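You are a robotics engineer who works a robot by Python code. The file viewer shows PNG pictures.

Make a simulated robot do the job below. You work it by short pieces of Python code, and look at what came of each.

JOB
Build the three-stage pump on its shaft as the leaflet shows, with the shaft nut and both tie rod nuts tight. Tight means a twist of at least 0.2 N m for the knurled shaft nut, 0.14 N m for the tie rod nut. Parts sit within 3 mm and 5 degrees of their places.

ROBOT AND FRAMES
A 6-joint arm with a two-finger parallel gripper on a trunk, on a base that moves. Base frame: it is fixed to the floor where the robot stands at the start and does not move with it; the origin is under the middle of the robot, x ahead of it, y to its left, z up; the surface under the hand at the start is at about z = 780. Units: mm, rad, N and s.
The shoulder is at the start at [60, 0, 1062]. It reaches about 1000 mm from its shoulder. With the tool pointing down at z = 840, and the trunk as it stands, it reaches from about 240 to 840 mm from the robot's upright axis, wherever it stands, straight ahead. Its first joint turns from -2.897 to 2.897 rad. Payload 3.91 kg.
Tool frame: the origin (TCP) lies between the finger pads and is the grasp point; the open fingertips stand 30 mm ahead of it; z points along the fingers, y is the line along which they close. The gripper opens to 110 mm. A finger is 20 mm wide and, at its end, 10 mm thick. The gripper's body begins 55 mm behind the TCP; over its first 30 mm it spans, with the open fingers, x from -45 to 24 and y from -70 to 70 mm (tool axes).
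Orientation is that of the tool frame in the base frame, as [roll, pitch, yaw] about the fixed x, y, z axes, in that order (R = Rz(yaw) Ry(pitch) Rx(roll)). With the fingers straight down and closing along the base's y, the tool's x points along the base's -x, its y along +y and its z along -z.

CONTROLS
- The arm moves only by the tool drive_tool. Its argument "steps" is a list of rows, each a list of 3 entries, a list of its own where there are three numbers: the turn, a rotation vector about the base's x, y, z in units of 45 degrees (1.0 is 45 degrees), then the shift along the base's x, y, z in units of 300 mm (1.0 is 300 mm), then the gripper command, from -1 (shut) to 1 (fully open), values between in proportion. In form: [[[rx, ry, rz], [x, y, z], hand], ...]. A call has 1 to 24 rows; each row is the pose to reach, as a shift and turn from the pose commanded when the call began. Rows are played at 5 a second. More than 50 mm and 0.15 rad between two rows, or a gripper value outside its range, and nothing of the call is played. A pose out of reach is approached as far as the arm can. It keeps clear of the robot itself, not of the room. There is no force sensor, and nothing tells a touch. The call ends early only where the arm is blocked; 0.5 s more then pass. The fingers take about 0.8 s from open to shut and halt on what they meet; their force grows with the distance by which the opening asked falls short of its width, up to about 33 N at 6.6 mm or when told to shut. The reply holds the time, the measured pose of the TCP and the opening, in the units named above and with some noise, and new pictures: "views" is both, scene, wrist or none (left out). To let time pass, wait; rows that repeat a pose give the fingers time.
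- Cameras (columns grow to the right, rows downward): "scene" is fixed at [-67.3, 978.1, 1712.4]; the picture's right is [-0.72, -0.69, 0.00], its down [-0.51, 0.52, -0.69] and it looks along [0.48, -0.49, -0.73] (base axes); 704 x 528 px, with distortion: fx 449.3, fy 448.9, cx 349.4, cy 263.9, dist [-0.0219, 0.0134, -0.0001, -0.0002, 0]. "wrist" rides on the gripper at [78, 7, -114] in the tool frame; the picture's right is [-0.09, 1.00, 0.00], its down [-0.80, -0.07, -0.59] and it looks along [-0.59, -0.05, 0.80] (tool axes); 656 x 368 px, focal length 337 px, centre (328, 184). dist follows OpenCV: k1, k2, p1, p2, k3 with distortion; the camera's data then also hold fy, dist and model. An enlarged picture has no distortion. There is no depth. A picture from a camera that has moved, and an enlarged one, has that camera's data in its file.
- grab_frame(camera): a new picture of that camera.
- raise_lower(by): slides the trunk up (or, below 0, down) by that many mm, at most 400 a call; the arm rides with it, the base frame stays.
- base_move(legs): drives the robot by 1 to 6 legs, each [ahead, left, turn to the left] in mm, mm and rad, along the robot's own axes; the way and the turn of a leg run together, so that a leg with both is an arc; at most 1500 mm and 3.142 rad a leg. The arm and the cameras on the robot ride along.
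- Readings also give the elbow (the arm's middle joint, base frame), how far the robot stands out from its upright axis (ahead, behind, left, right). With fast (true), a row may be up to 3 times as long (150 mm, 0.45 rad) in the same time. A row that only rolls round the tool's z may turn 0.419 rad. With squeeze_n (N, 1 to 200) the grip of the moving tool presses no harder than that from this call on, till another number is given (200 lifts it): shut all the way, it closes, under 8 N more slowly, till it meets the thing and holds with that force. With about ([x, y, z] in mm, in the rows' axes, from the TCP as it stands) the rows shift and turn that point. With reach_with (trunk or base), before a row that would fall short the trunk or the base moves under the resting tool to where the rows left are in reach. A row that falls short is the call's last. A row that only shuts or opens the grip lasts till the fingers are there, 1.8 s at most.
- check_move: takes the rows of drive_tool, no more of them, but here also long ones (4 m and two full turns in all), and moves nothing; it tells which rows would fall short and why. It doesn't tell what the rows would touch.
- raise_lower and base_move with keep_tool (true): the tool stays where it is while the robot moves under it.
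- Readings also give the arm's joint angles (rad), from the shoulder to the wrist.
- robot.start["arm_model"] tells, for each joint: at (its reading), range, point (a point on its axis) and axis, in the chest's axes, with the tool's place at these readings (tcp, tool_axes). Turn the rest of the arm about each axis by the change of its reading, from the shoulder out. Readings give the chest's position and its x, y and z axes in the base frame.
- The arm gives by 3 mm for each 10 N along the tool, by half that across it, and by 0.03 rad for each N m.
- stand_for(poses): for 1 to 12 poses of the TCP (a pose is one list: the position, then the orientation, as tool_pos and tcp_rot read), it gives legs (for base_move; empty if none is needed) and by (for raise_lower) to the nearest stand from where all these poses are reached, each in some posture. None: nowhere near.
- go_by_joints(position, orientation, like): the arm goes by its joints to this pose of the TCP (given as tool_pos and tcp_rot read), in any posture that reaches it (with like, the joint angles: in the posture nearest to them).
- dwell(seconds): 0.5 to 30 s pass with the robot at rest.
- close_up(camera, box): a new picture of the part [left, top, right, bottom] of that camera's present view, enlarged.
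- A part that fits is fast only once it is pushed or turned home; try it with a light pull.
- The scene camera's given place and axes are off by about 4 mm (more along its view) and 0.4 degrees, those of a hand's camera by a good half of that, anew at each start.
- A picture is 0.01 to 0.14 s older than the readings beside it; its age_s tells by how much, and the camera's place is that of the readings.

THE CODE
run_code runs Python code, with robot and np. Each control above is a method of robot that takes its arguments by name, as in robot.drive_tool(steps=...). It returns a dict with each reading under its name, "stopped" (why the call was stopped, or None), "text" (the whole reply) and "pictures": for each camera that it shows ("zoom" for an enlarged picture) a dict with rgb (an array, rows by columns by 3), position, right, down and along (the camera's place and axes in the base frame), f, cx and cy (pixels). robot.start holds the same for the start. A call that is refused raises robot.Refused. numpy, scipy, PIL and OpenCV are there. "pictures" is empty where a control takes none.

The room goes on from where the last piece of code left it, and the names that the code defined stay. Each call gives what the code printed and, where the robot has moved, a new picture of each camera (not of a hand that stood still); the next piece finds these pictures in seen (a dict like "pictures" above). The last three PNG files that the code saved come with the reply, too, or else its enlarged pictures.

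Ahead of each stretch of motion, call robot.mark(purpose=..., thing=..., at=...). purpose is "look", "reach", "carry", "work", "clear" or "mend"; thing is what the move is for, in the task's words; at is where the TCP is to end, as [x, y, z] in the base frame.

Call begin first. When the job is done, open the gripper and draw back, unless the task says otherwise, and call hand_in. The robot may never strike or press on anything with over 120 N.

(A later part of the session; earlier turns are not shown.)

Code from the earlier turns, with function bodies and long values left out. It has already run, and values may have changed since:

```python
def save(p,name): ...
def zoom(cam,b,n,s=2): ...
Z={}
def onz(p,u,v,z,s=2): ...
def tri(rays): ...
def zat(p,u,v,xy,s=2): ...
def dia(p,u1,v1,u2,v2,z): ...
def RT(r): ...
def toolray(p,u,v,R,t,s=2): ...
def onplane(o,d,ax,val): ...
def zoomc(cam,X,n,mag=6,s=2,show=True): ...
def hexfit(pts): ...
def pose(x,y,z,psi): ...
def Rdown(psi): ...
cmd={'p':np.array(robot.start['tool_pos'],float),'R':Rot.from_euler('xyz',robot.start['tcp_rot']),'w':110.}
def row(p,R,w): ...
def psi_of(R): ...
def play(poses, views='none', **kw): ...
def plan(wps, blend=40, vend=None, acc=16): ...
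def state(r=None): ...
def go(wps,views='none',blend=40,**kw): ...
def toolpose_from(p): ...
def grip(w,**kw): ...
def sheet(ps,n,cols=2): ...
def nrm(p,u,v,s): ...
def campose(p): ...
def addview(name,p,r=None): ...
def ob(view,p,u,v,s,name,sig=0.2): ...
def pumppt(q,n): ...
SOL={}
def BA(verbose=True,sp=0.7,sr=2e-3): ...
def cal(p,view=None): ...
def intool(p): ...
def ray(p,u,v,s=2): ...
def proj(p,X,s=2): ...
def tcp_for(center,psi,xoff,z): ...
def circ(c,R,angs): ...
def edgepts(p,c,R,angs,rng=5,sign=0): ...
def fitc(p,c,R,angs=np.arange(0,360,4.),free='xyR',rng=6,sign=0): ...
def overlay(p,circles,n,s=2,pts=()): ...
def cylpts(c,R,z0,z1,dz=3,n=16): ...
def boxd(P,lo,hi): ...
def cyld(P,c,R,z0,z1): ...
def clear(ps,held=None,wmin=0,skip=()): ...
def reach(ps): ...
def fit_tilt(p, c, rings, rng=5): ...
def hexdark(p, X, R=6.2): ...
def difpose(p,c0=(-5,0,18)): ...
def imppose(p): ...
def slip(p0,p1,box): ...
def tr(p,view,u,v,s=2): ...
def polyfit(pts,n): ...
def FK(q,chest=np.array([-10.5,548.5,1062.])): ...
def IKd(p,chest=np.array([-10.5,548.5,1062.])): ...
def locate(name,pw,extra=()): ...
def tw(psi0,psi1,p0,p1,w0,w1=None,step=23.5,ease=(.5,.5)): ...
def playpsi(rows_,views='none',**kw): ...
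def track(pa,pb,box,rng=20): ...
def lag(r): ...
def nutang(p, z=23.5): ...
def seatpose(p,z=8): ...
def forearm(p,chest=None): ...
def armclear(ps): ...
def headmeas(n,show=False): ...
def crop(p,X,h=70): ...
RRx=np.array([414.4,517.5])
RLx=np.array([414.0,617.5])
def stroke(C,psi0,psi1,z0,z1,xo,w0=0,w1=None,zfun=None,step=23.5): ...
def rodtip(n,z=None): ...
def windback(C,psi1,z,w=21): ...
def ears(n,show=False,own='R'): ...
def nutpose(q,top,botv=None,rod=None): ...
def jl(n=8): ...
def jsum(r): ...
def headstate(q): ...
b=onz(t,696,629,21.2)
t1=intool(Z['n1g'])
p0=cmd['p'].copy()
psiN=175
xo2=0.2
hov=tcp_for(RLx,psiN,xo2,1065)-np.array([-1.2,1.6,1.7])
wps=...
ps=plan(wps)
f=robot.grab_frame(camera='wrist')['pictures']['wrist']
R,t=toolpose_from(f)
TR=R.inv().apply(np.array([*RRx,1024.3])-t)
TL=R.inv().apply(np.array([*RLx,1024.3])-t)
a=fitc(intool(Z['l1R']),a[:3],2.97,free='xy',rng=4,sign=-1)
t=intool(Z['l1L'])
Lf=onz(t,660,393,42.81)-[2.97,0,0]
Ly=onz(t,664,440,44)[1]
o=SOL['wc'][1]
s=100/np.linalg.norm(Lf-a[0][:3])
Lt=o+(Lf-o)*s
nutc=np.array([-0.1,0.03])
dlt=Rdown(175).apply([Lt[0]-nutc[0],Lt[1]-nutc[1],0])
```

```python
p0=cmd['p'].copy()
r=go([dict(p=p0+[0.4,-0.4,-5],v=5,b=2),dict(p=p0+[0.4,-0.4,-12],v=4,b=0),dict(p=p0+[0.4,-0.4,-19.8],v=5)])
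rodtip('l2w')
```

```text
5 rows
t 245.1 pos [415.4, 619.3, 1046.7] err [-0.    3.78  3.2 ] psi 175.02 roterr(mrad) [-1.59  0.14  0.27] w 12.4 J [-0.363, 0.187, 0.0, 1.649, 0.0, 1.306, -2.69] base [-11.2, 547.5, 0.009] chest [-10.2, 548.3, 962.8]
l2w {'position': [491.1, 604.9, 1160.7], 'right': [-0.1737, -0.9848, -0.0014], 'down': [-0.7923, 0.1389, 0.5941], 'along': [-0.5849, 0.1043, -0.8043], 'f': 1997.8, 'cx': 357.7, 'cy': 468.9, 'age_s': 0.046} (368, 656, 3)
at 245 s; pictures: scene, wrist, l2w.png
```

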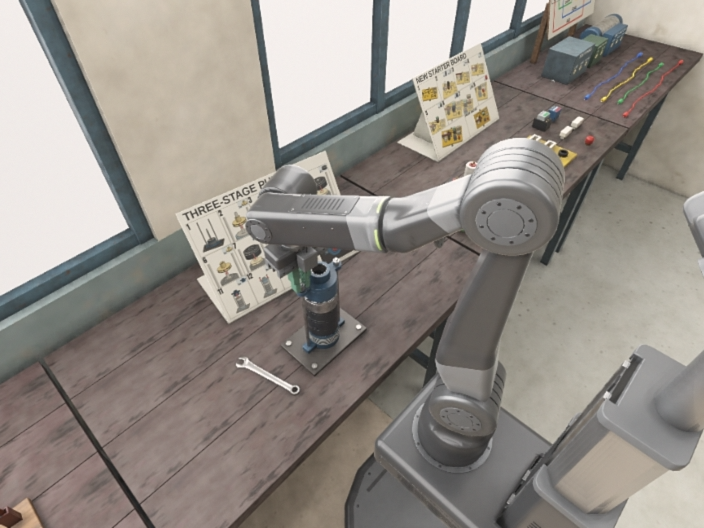

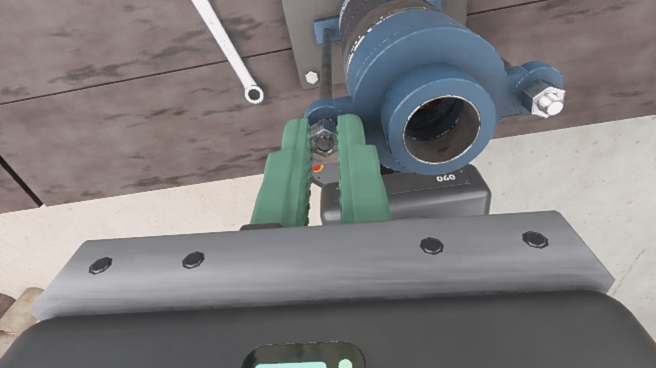

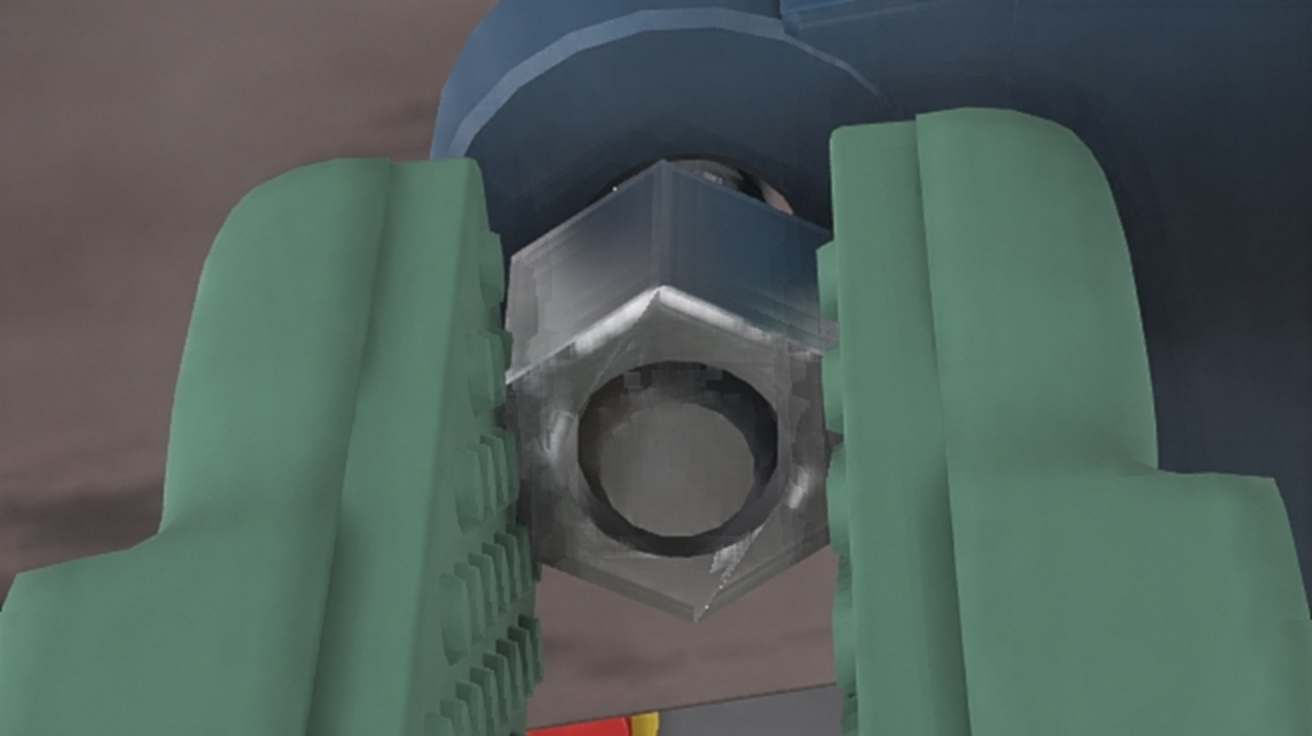

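```python
Cl=cmd['p']+Rdown(175).apply([0,0,0]); z0=cmd['p'][2]; print(Cl)
robot.mark(purpose='work',thing='second tie rod nut',at=[*RLx,1041])
r=playpsi(stroke(Cl,175,-125,z0,z0-1.04,0,zfun=lambda k:-min(2.0,1.0*(k+1)))); state(r); print(lag(r),jl(1),jsum(r)); rodtip('l3w')
tp=intool(Z['l3w']); f=fitc(tp,onz(tp,676,481,21),2.97,free='xy',rng=8,sign=-1); print(f, proj(tp,f[0][:3]))
if proj(tp,f[0][:3])[0,1]>475:
    r=playpsi(windback(Cl,175,z0-2.3)); state(r); rodtip('l4w')
Z['l4s']=zoomc('scene',np.array([414.1,590,1020]),'l4s',mag=6)
```

```text
[ 415.4   615.52 1043.5 ]
t 248.2 pos [413.4, 619.0, 1046.3] err [-2.    3.48  5.84] psi -125.05 roterr(mrad) [ 3.94  0.4  -0.93] w 12.4 J [-0.36, 0.188, 0.0, 1.651, 0.005, 1.3, 2.541] base [-11.2, 547.5, 0.009] chest [-10.7, 548.6, 962.7]
-0.927198396627894 (-1.0, 0.0) -0.7
l3w {'position': [463.1, 676.3, 1159.3], 'right': [0.7656, -0.6433, -0.0026], 'down': [-0.5175, -0.6182, 0.5916], 'along': [-0.3822, -0.4516, -0.8062], 'f': 1997.8, 'cx': 357.7, 'cy': 468.9, 'age_s': 0.039} (368, 656, 3)
(array([ 0.02,  0.03, 21.  ,  2.97]), 0.012, 90) [[675.91 483.98]]
t 252.7 pos [413.7, 618.2, 1042.9] err [-1.7   2.68  1.7 ] psi 174.79 roterr(mrad) [-4.75 -1.58 -3.74] w 21.0 J [-0.363, 0.19, 0.0, 1.658, -0.003, 1.292, -2.684] base [-11.2, 547.5, 0.009] chest [-10.2, 548.3, 962.7]
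l4w {'position': [491.6, 604.1, 1156.8], 'right': [-0.1772, -0.9842, 0.002], 'down': [-0.7922, 0.1439, 0.5931], 'along': [-0.5839, 0.1035, -0.8052], 'f': 1997.8, 'cx': 357.7, 'cy': 468.9, 'age_s': 0.054} (368, 656, 3)
at 253 s; pictures: scene, wrist, l3w.png, l4w.png, l4s.png
```

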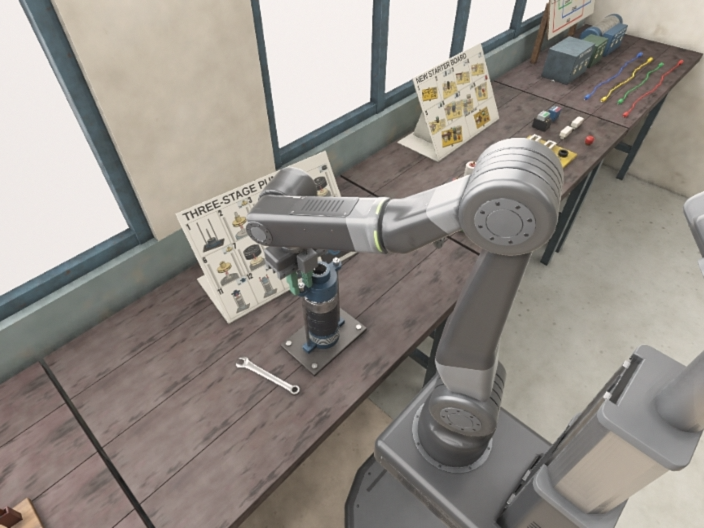

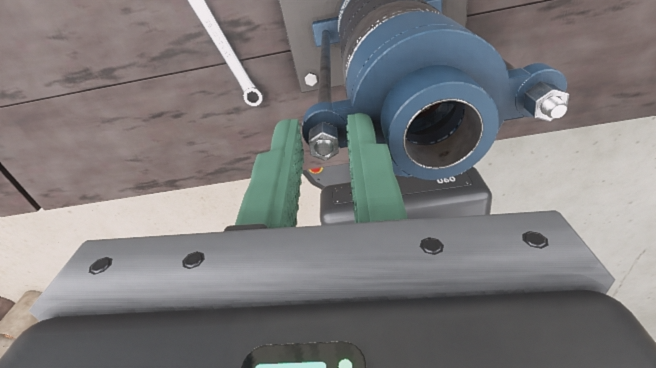

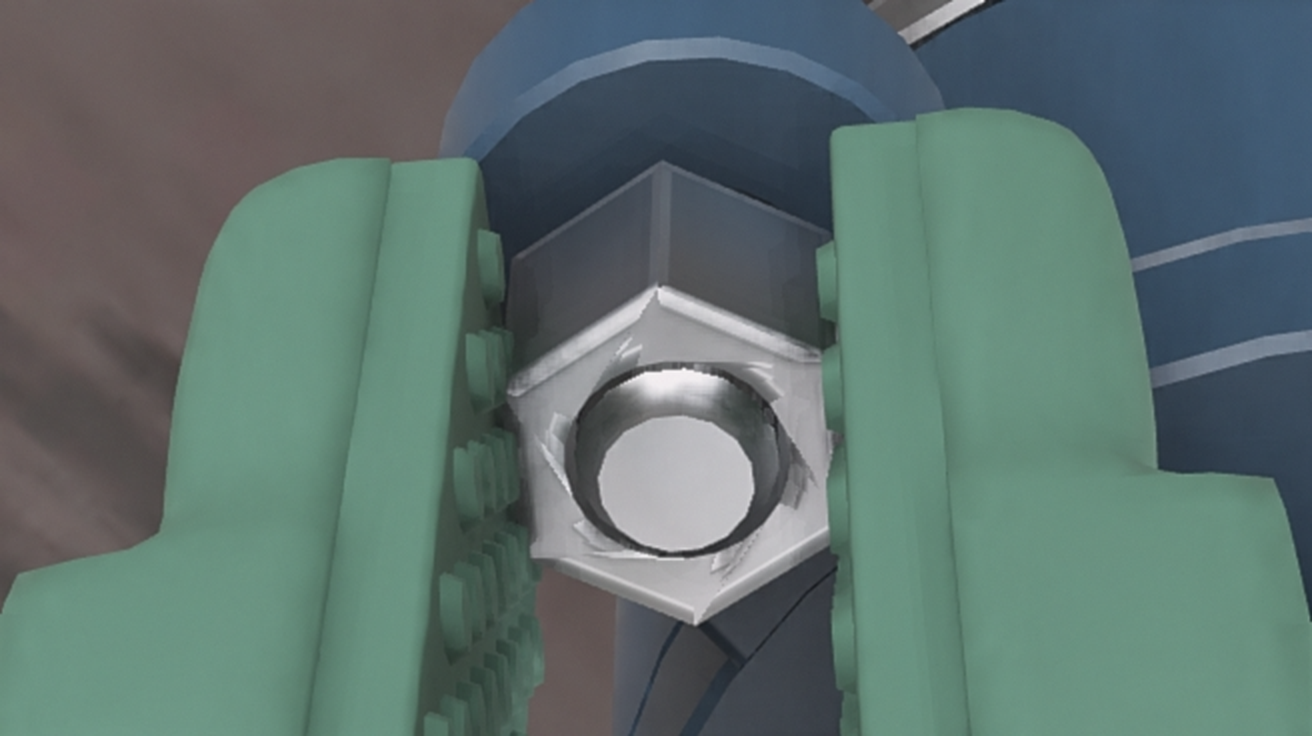

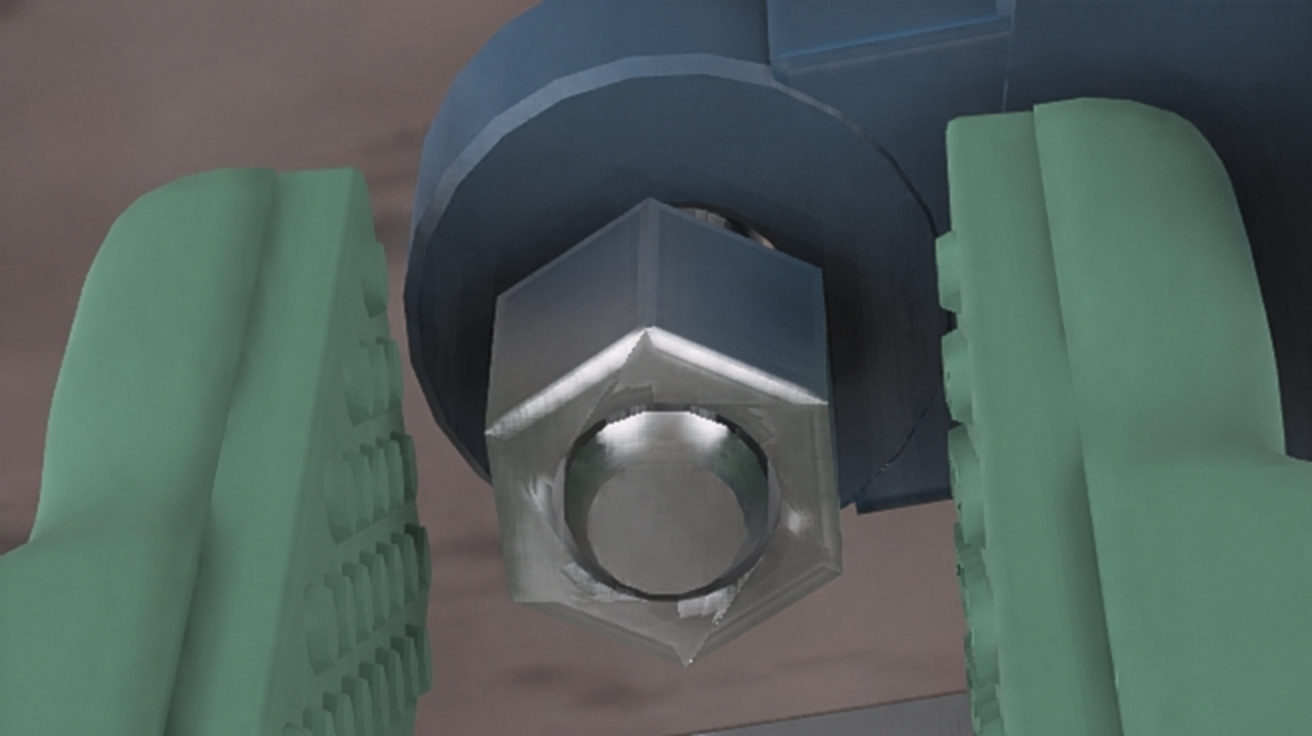

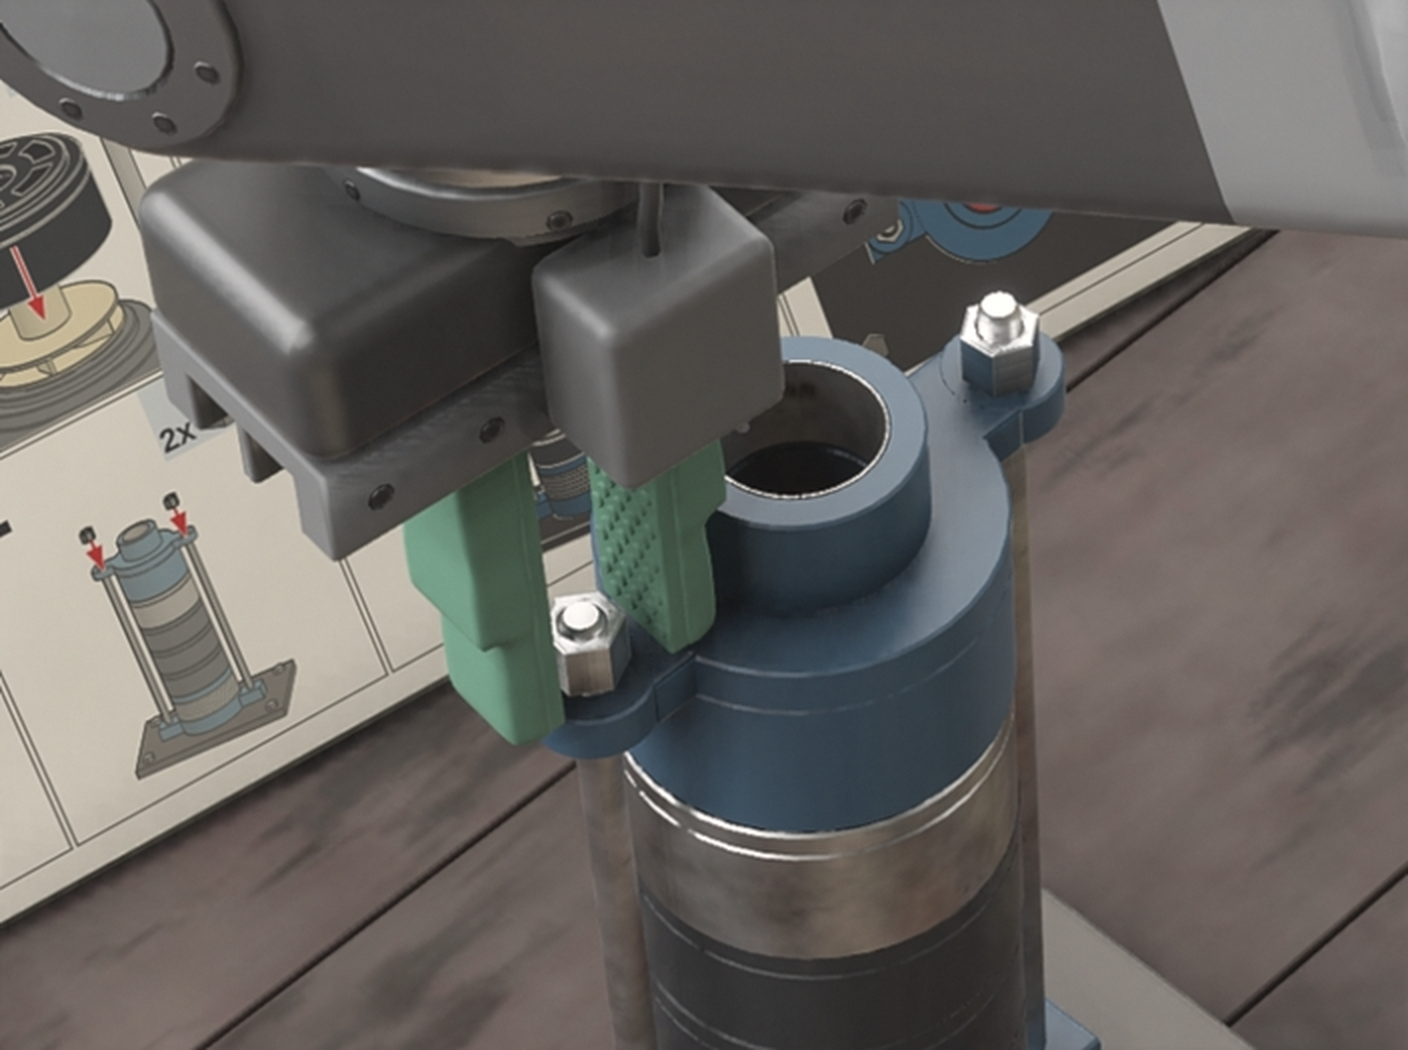

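```python
Cl=cmd['p']+Rdown(175).apply([-0.4,-0.3,0]); print(Cl); xo=-0.4; pics=[]
for k in range(3):
    z=cmd['p'][2]
    r=playpsi([(cmd['p'].copy(),175,0)]+stroke(Cl,175,-125,z,z-1.04,xo)); print('stroke',k+2,r['tool_pos'],r['grip_width'],lag(r),jl(1),jsum(r)); pics.append(robot.close_up(camera='wrist',box=[268,105,378,167])['pictures']['zoom'])
    if r['grip_width']>13 or lag(r)>6: break
    r=playpsi(windback(Cl,175,cmd['p'][2]+0.35)); xo=0; pics.append(robot.close_up(camera='wrist',box=[268,105,378,167])['pictures']['zoom'])
state(r); sheet(pics,'sh'); rodtip('l5w')
Z['l5s']=zoomc('scene',np.array([414.1,590,1020]),'l5s',mag=6)
```

```text
[ 415.03  615.85 1041.2 ]
stroke 2 [415.5, 618.9, 1042.2] 12.1 -9.928690068931713 (-8.4, 0.0) 10.3
stroke 3 [414.3, 617.5, 1041.3] 11.9 -7.929892482750467 (-10.3, 0.0) 8.3
stroke 4 [413.2, 618.0, 1040.5] 12.0 -2.929650875291186 (-5.8, 0.0) 5.3
t 276.3 pos [413.8, 617.0, 1041.1] err [-1.23  1.15  1.97] psi 174.90 roterr(mrad) [-2.32  3.22 -1.73] w 21.2 J [-0.36, 0.194, 0.0, 1.66, 0.0, 1.29, -2.691] base [-11.2, 547.5, 0.009] chest [-10.4, 548.3, 962.7]
l5w {'position': [491.8, 603.0, 1154.3], 'right': [-0.1772, -0.9842, 0.0031], 'down': [-0.7891, 0.1439, 0.5971], 'along': [-0.5881, 0.1033, -0.8021], 'f': 1997.8, 'cx': 357.7, 'cy': 468.9, 'age_s': 0.032} (368, 656, 3)
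at 276 s; pictures: scene, wrist, sh.png, l5w.png, l5s.png
```

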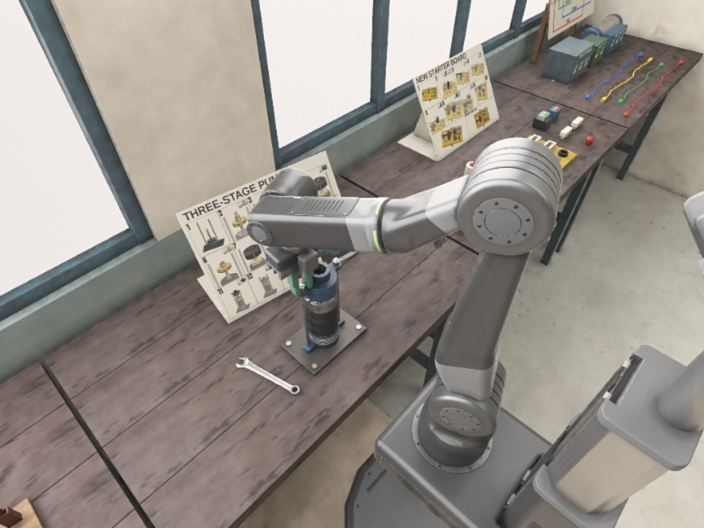

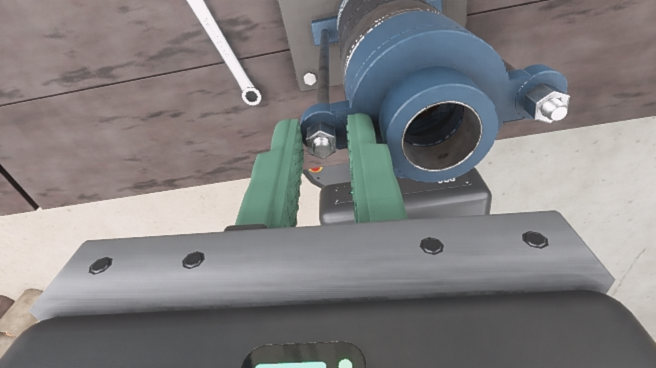

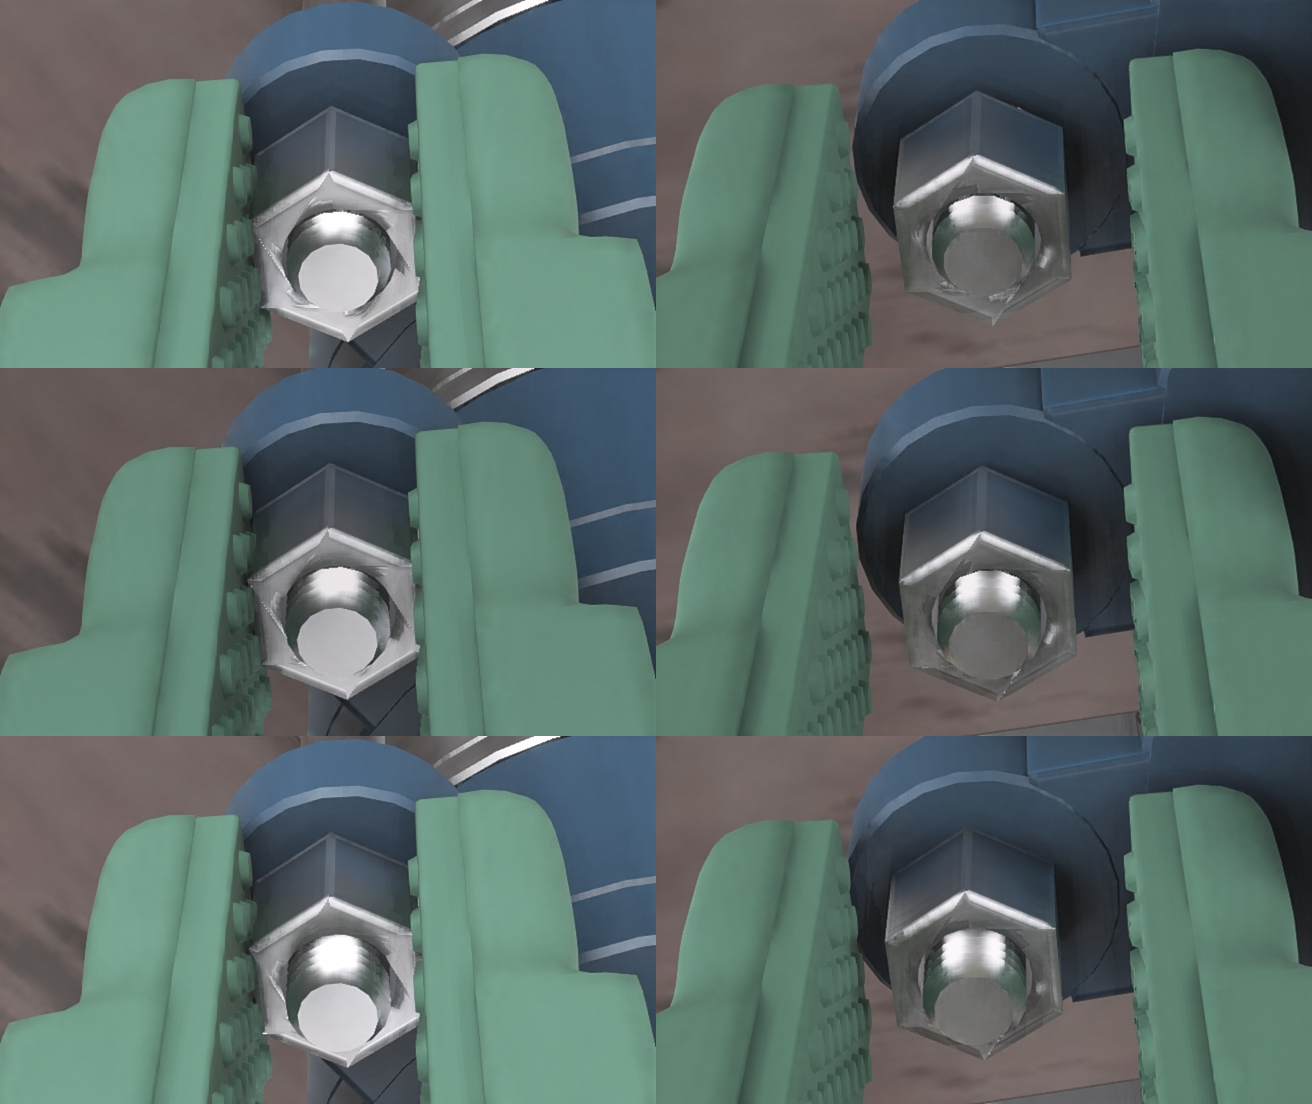

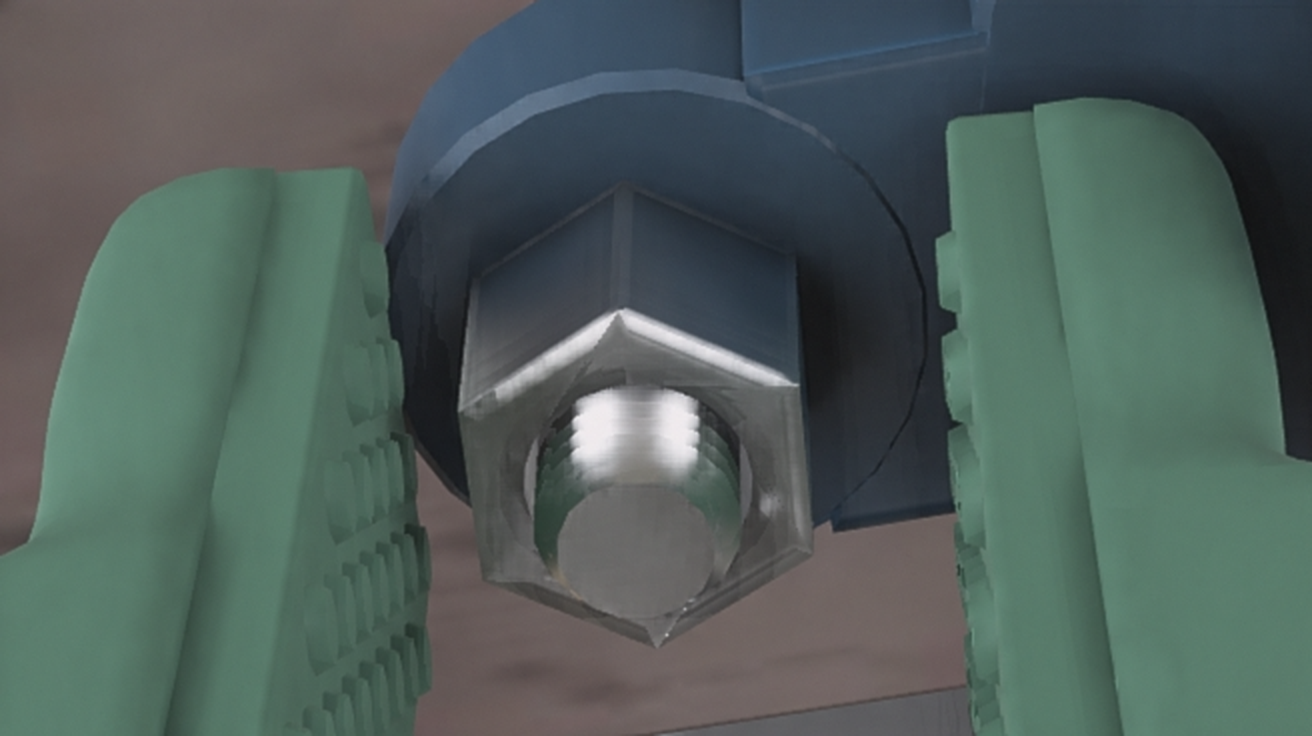

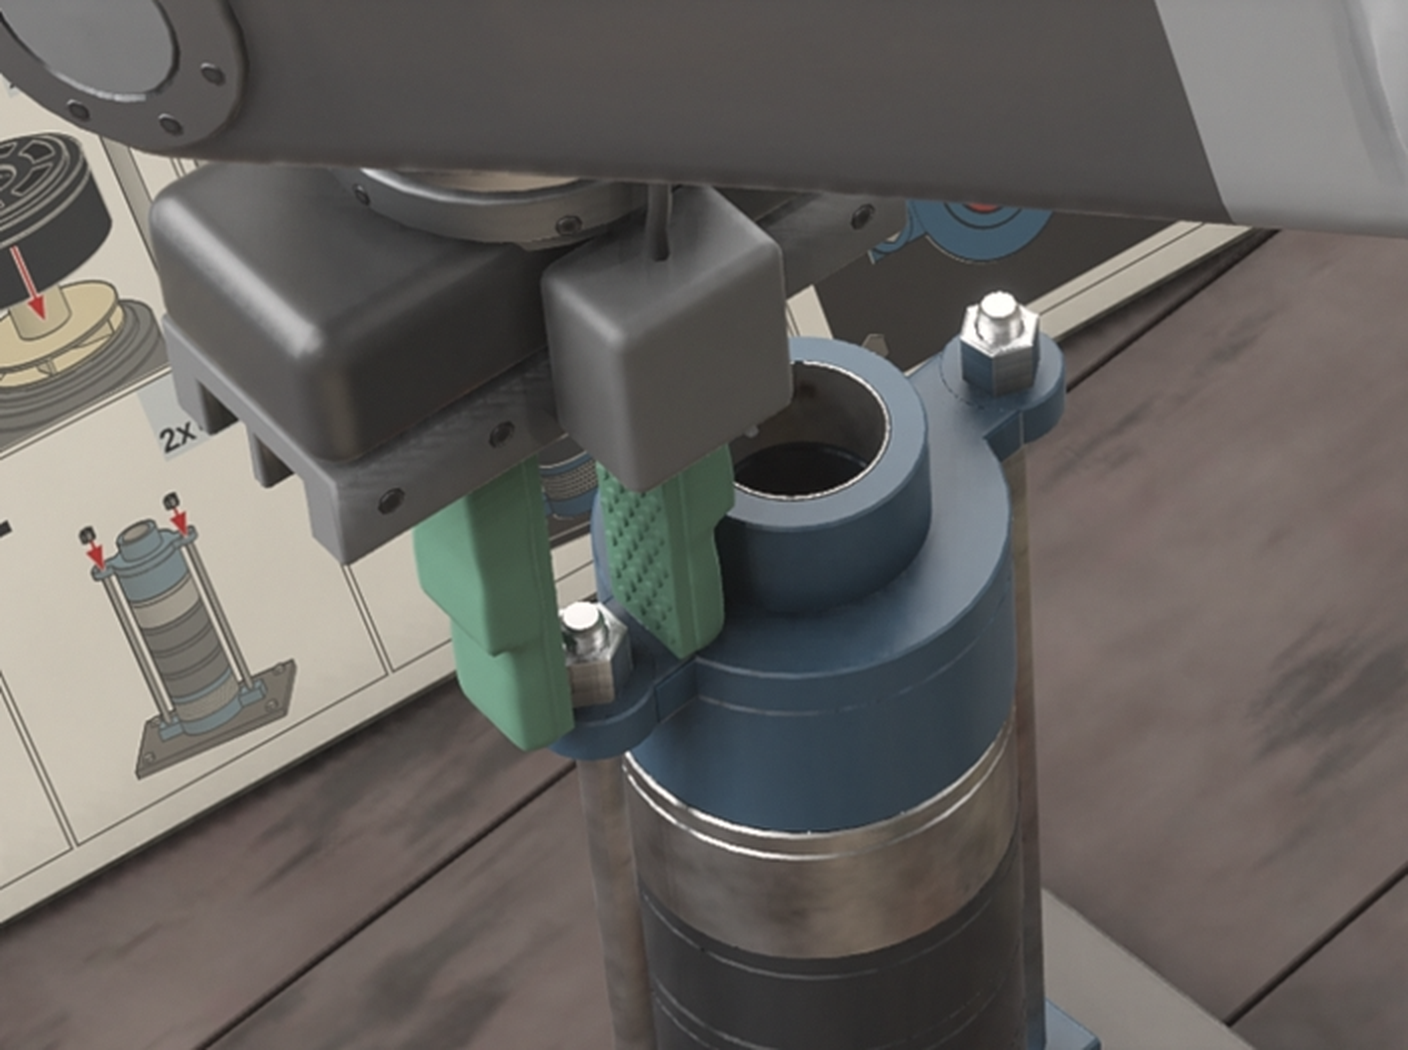

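```python
Cl=cmd['p']+Rdown(175).apply([-0.2,-0.6,0]); z=cmd['p'][2]
rows_=stroke(Cl,175,-25,z,z-0.6,-0.2)
r=playpsi([(cmd['p'].copy(),175,0)]+rows_); state(r); print(lag(r),jl(1),jsum(r)); rodtip('l6w')
Z['l6s']=zoomc('scene',np.array([414.1,590,1020]),'l6s',mag=6)
```

```text
t 279.4 pos [413.2, 619.2, 1040.4] err [-1.5   2.65  1.87] psi -25.19 roterr(mrad) [ 1.81  2.47 -3.26] w 12.4 J [-0.363, 0.194, 0.0, 1.66, 0.002, 1.292, 0.801] base [-11.2, 547.5, 0.009] chest [-10.4, 548.3, 962.7]
-3.2612270309093994 (-3.3, 0.0) 1.7
l6w {'position': [346.4, 656.9, 1154.6], 'right': [0.5026, 0.8645, -0.0007], 'down': [0.6983, -0.4055, 0.5898], 'along': [0.5097, -0.297, -0.8075], 'f': 1997.8, 'cx': 357.7, 'cy': 468.9, 'age_s': 0.025} (368, 656, 3)
at 279 s; pictures: scene, wrist, l6w.png, l6s.png
```

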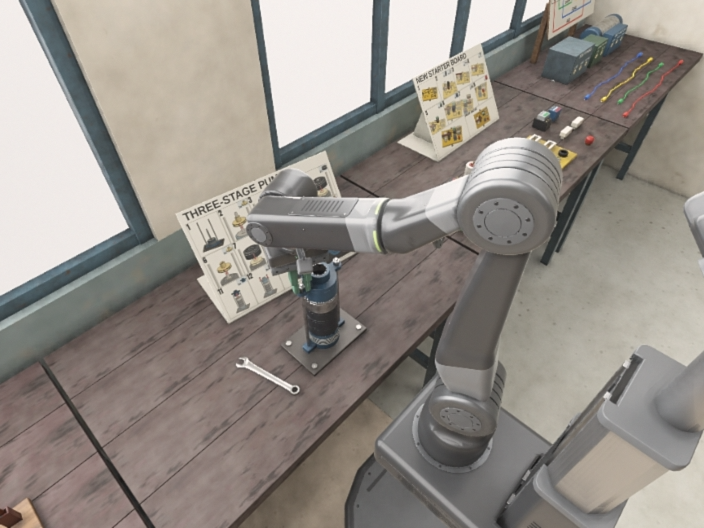

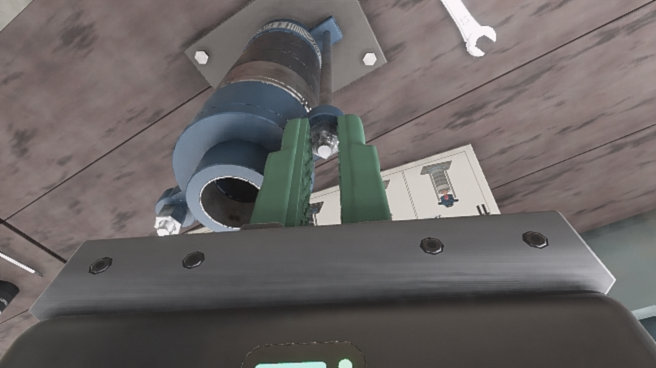

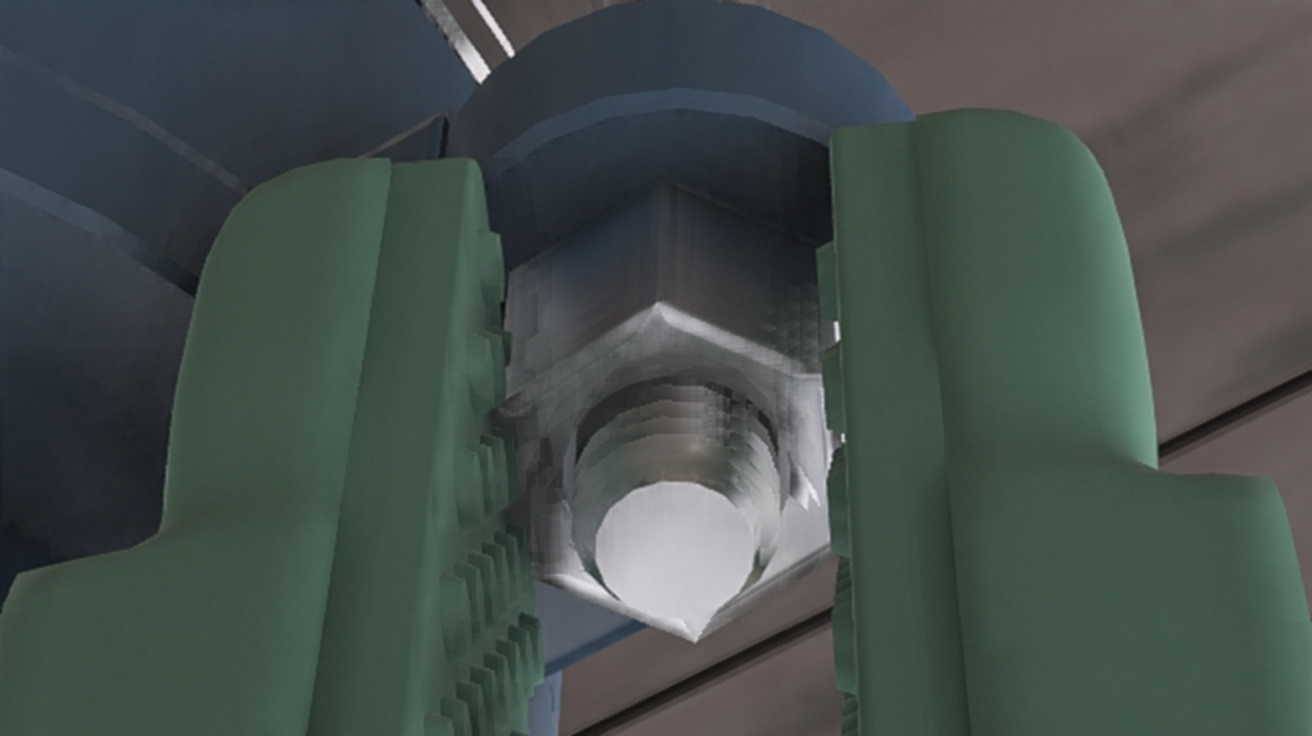

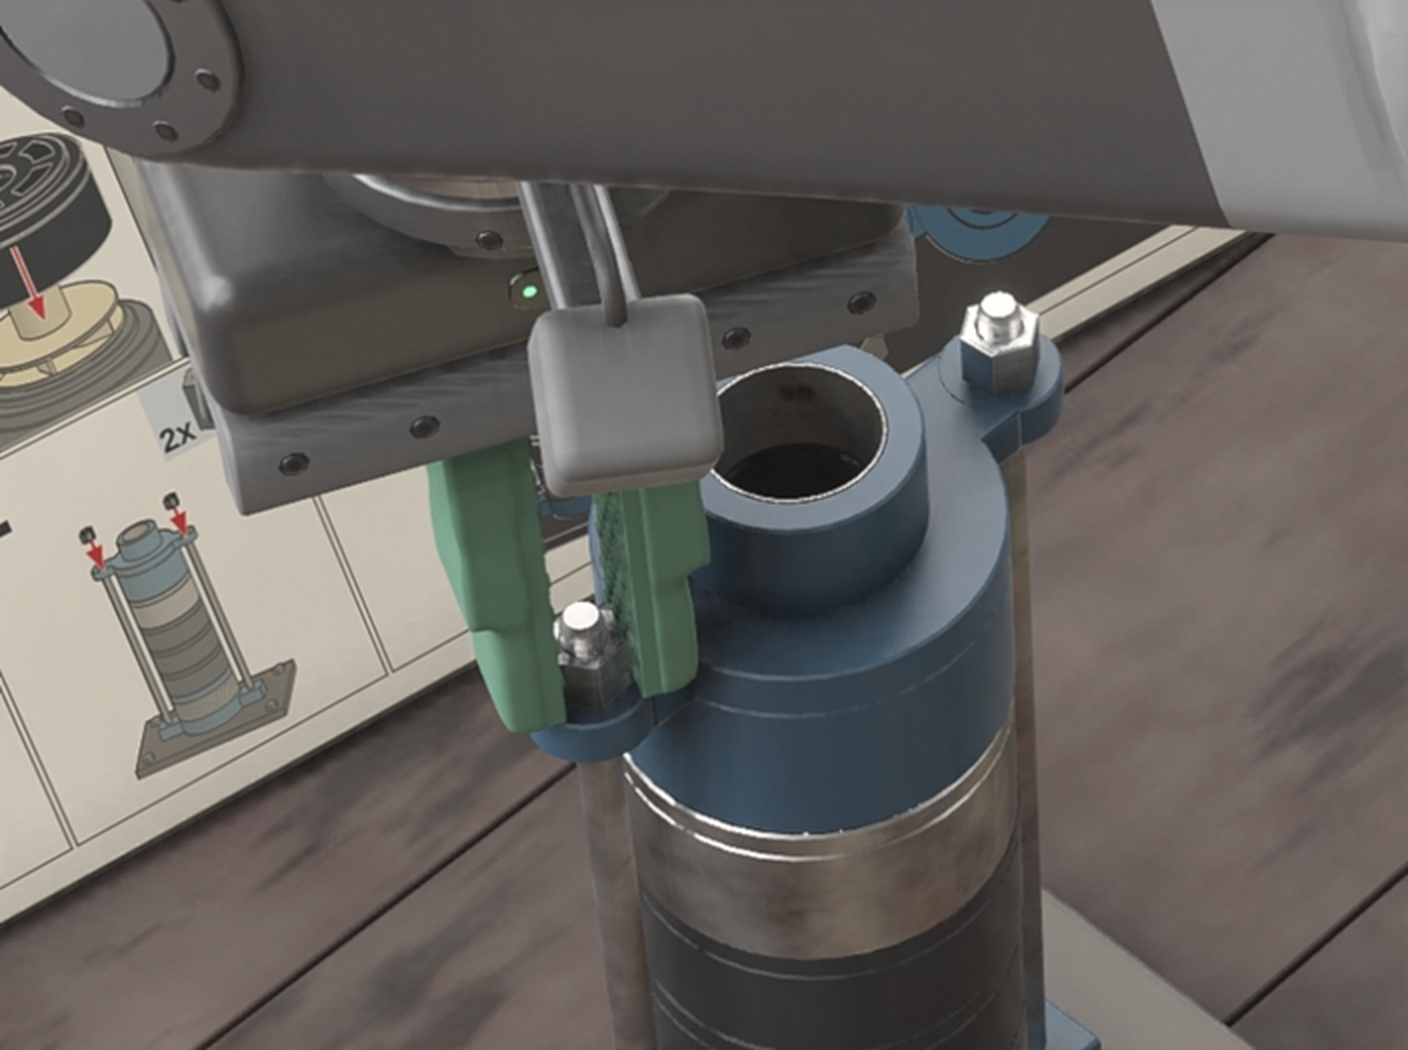

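```python
z=cmd['p'][2]
r=playpsi(stroke(Cl,-25,-75,z,z-0.15,-0.2,step=15)); state(r); print(lag(r),jl(1),jsum(r)); rodtip('l7w')
Z['l7s']=zoomc('scene',np.array([414.1,590,1020]),'l7s',mag=6)
```

```text
t 280.7 pos [413.5, 619.3, 1040.3] err [-1.33  2.64  1.92] psi -74.86 roterr(mrad) [2.74 1.35 2.41] w 12.5 J [-0.361, 0.195, 0.0, 1.66, 0.003, 1.29, 1.67] base [-11.3, 547.5, 0.009] chest [-10.6, 548.5, 962.7]
2.4051725127512995 (0.4, 0.0) 0.0
l7w {'position': [400.7, 693.6, 1154.1], 'right': [0.9847, 0.1743, -0.0033], 'down': [0.1421, -0.792, 0.5938], 'along': [0.1009, -0.5852, -0.8047], 'f': 1997.8, 'cx': 357.7, 'cy': 468.9, 'age_s': 0.03} (368, 656, 3)
at 281 s; pictures: scene, wrist, l7w.png, l7s.png
```

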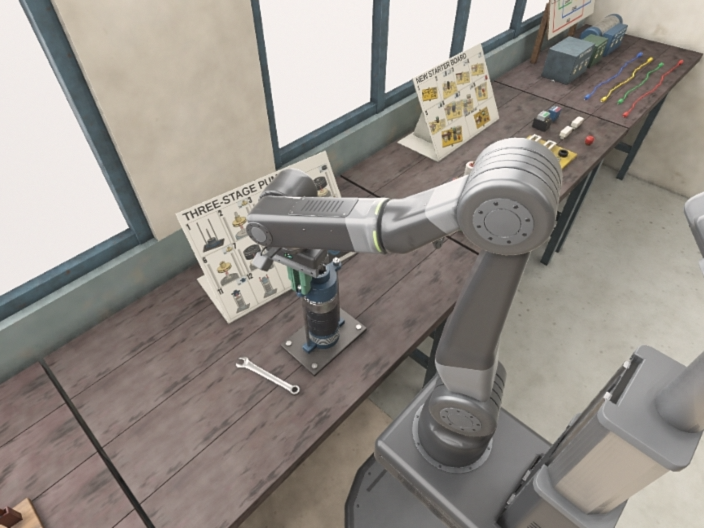

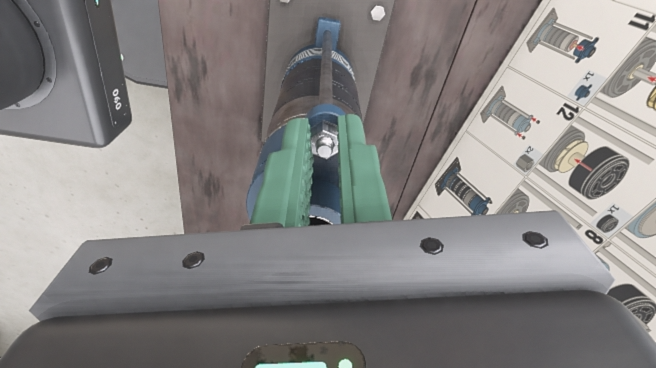

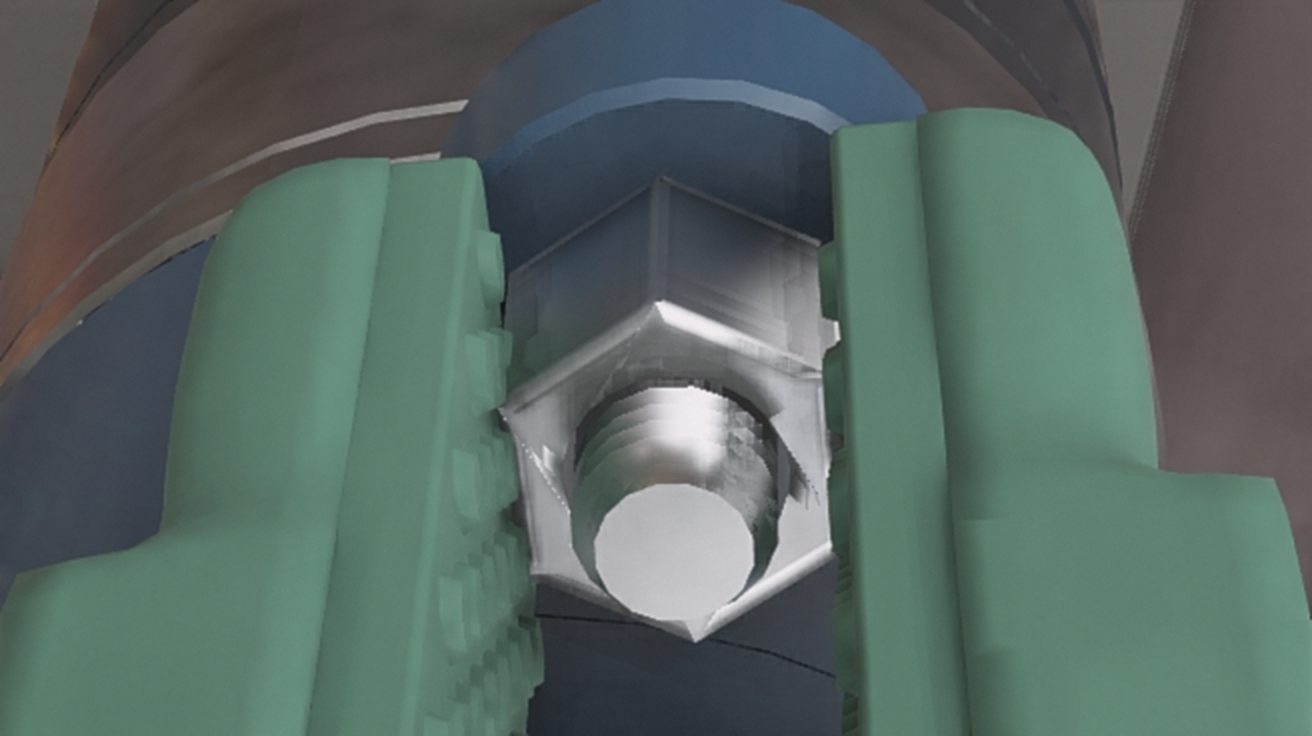

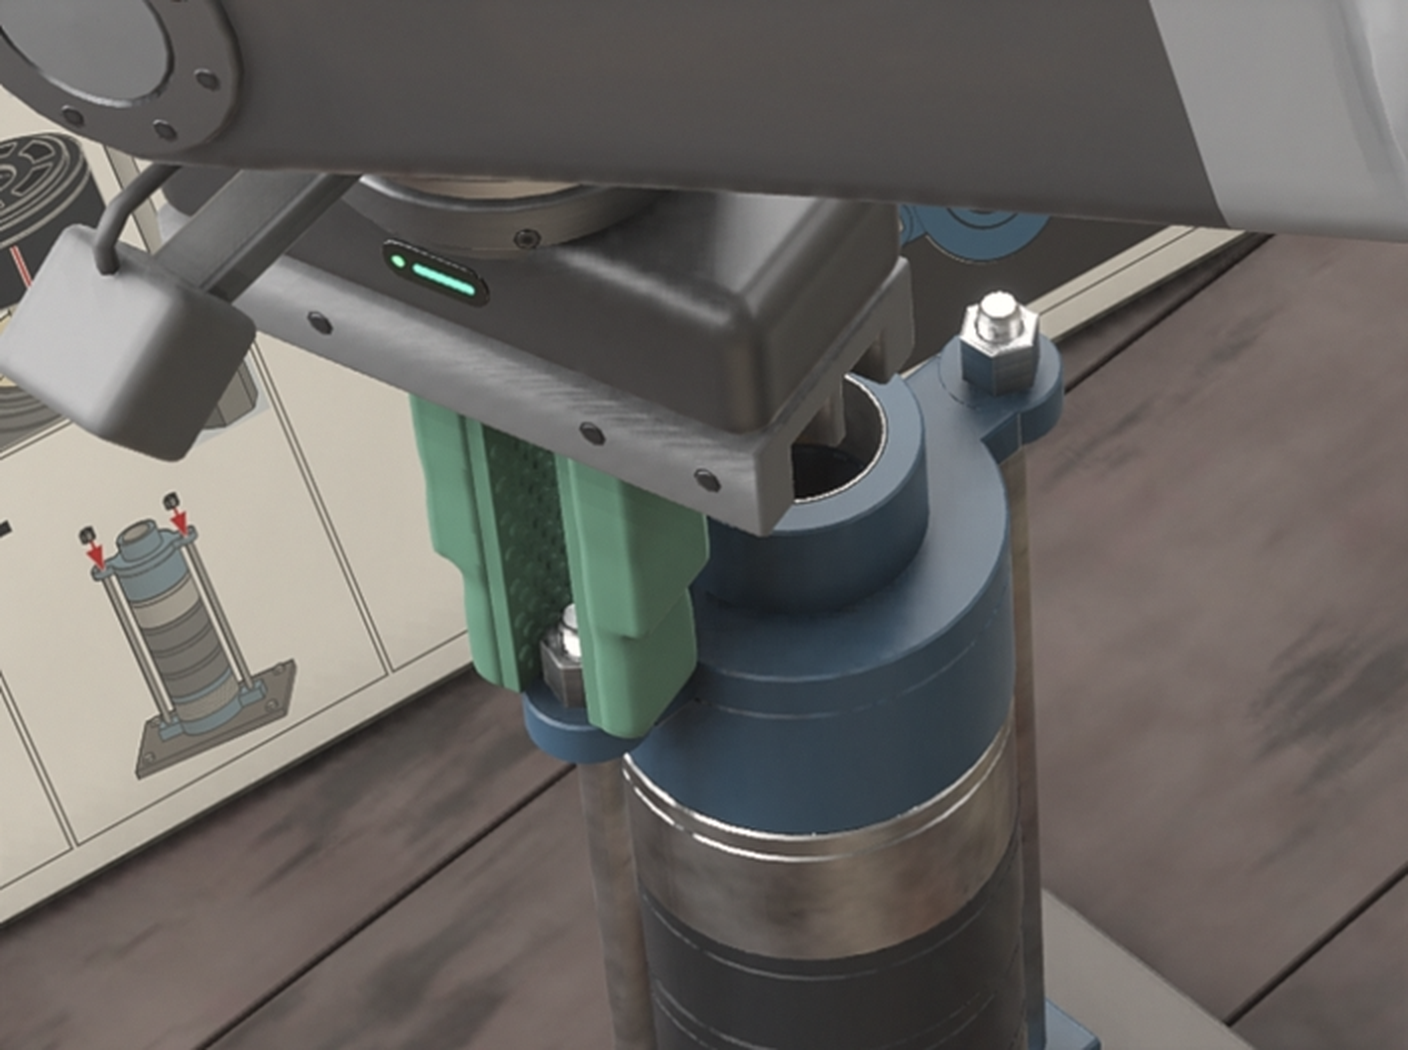

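```python
z=cmd['p'][2]
r=playpsi(stroke(Cl,-75,-125,z,z-0.15,-0.2,step=15)); state(r); print(lag(r),jl(1),jsum(r)); rodtip('l8w')
Z['l8s']=zoomc('scene',np.array([414.1,590,1020]),'l8s',mag=6)
```

```text
t 282.0 pos [413.7, 619.4, 1040.1] err [-1.3   2.77  1.87] psi -125.00 roterr(mrad) [-4.76  0.17  0.07] w 12.5 J [-0.367, 0.194, 0.0, 1.662, -0.003, 1.286, 2.55] base [-11.2, 547.5, 0.009] chest [-10.5, 548.2, 962.7]
0.07409657981592652 (-0.6, 0.0) 1.3
l8w {'position': [463.6, 678.0, 1155.4], 'right': [0.7658, -0.6431, 0.0028], 'down': [-0.5177, -0.6139, 0.5959], 'along': [-0.3814, -0.4579, -0.803], 'f': 1997.8, 'cx': 357.7, 'cy': 468.9, 'age_s': 0.034} (368, 656, 3)
at 282 s; pictures: scene, wrist, l8w.png, l8s.png
```

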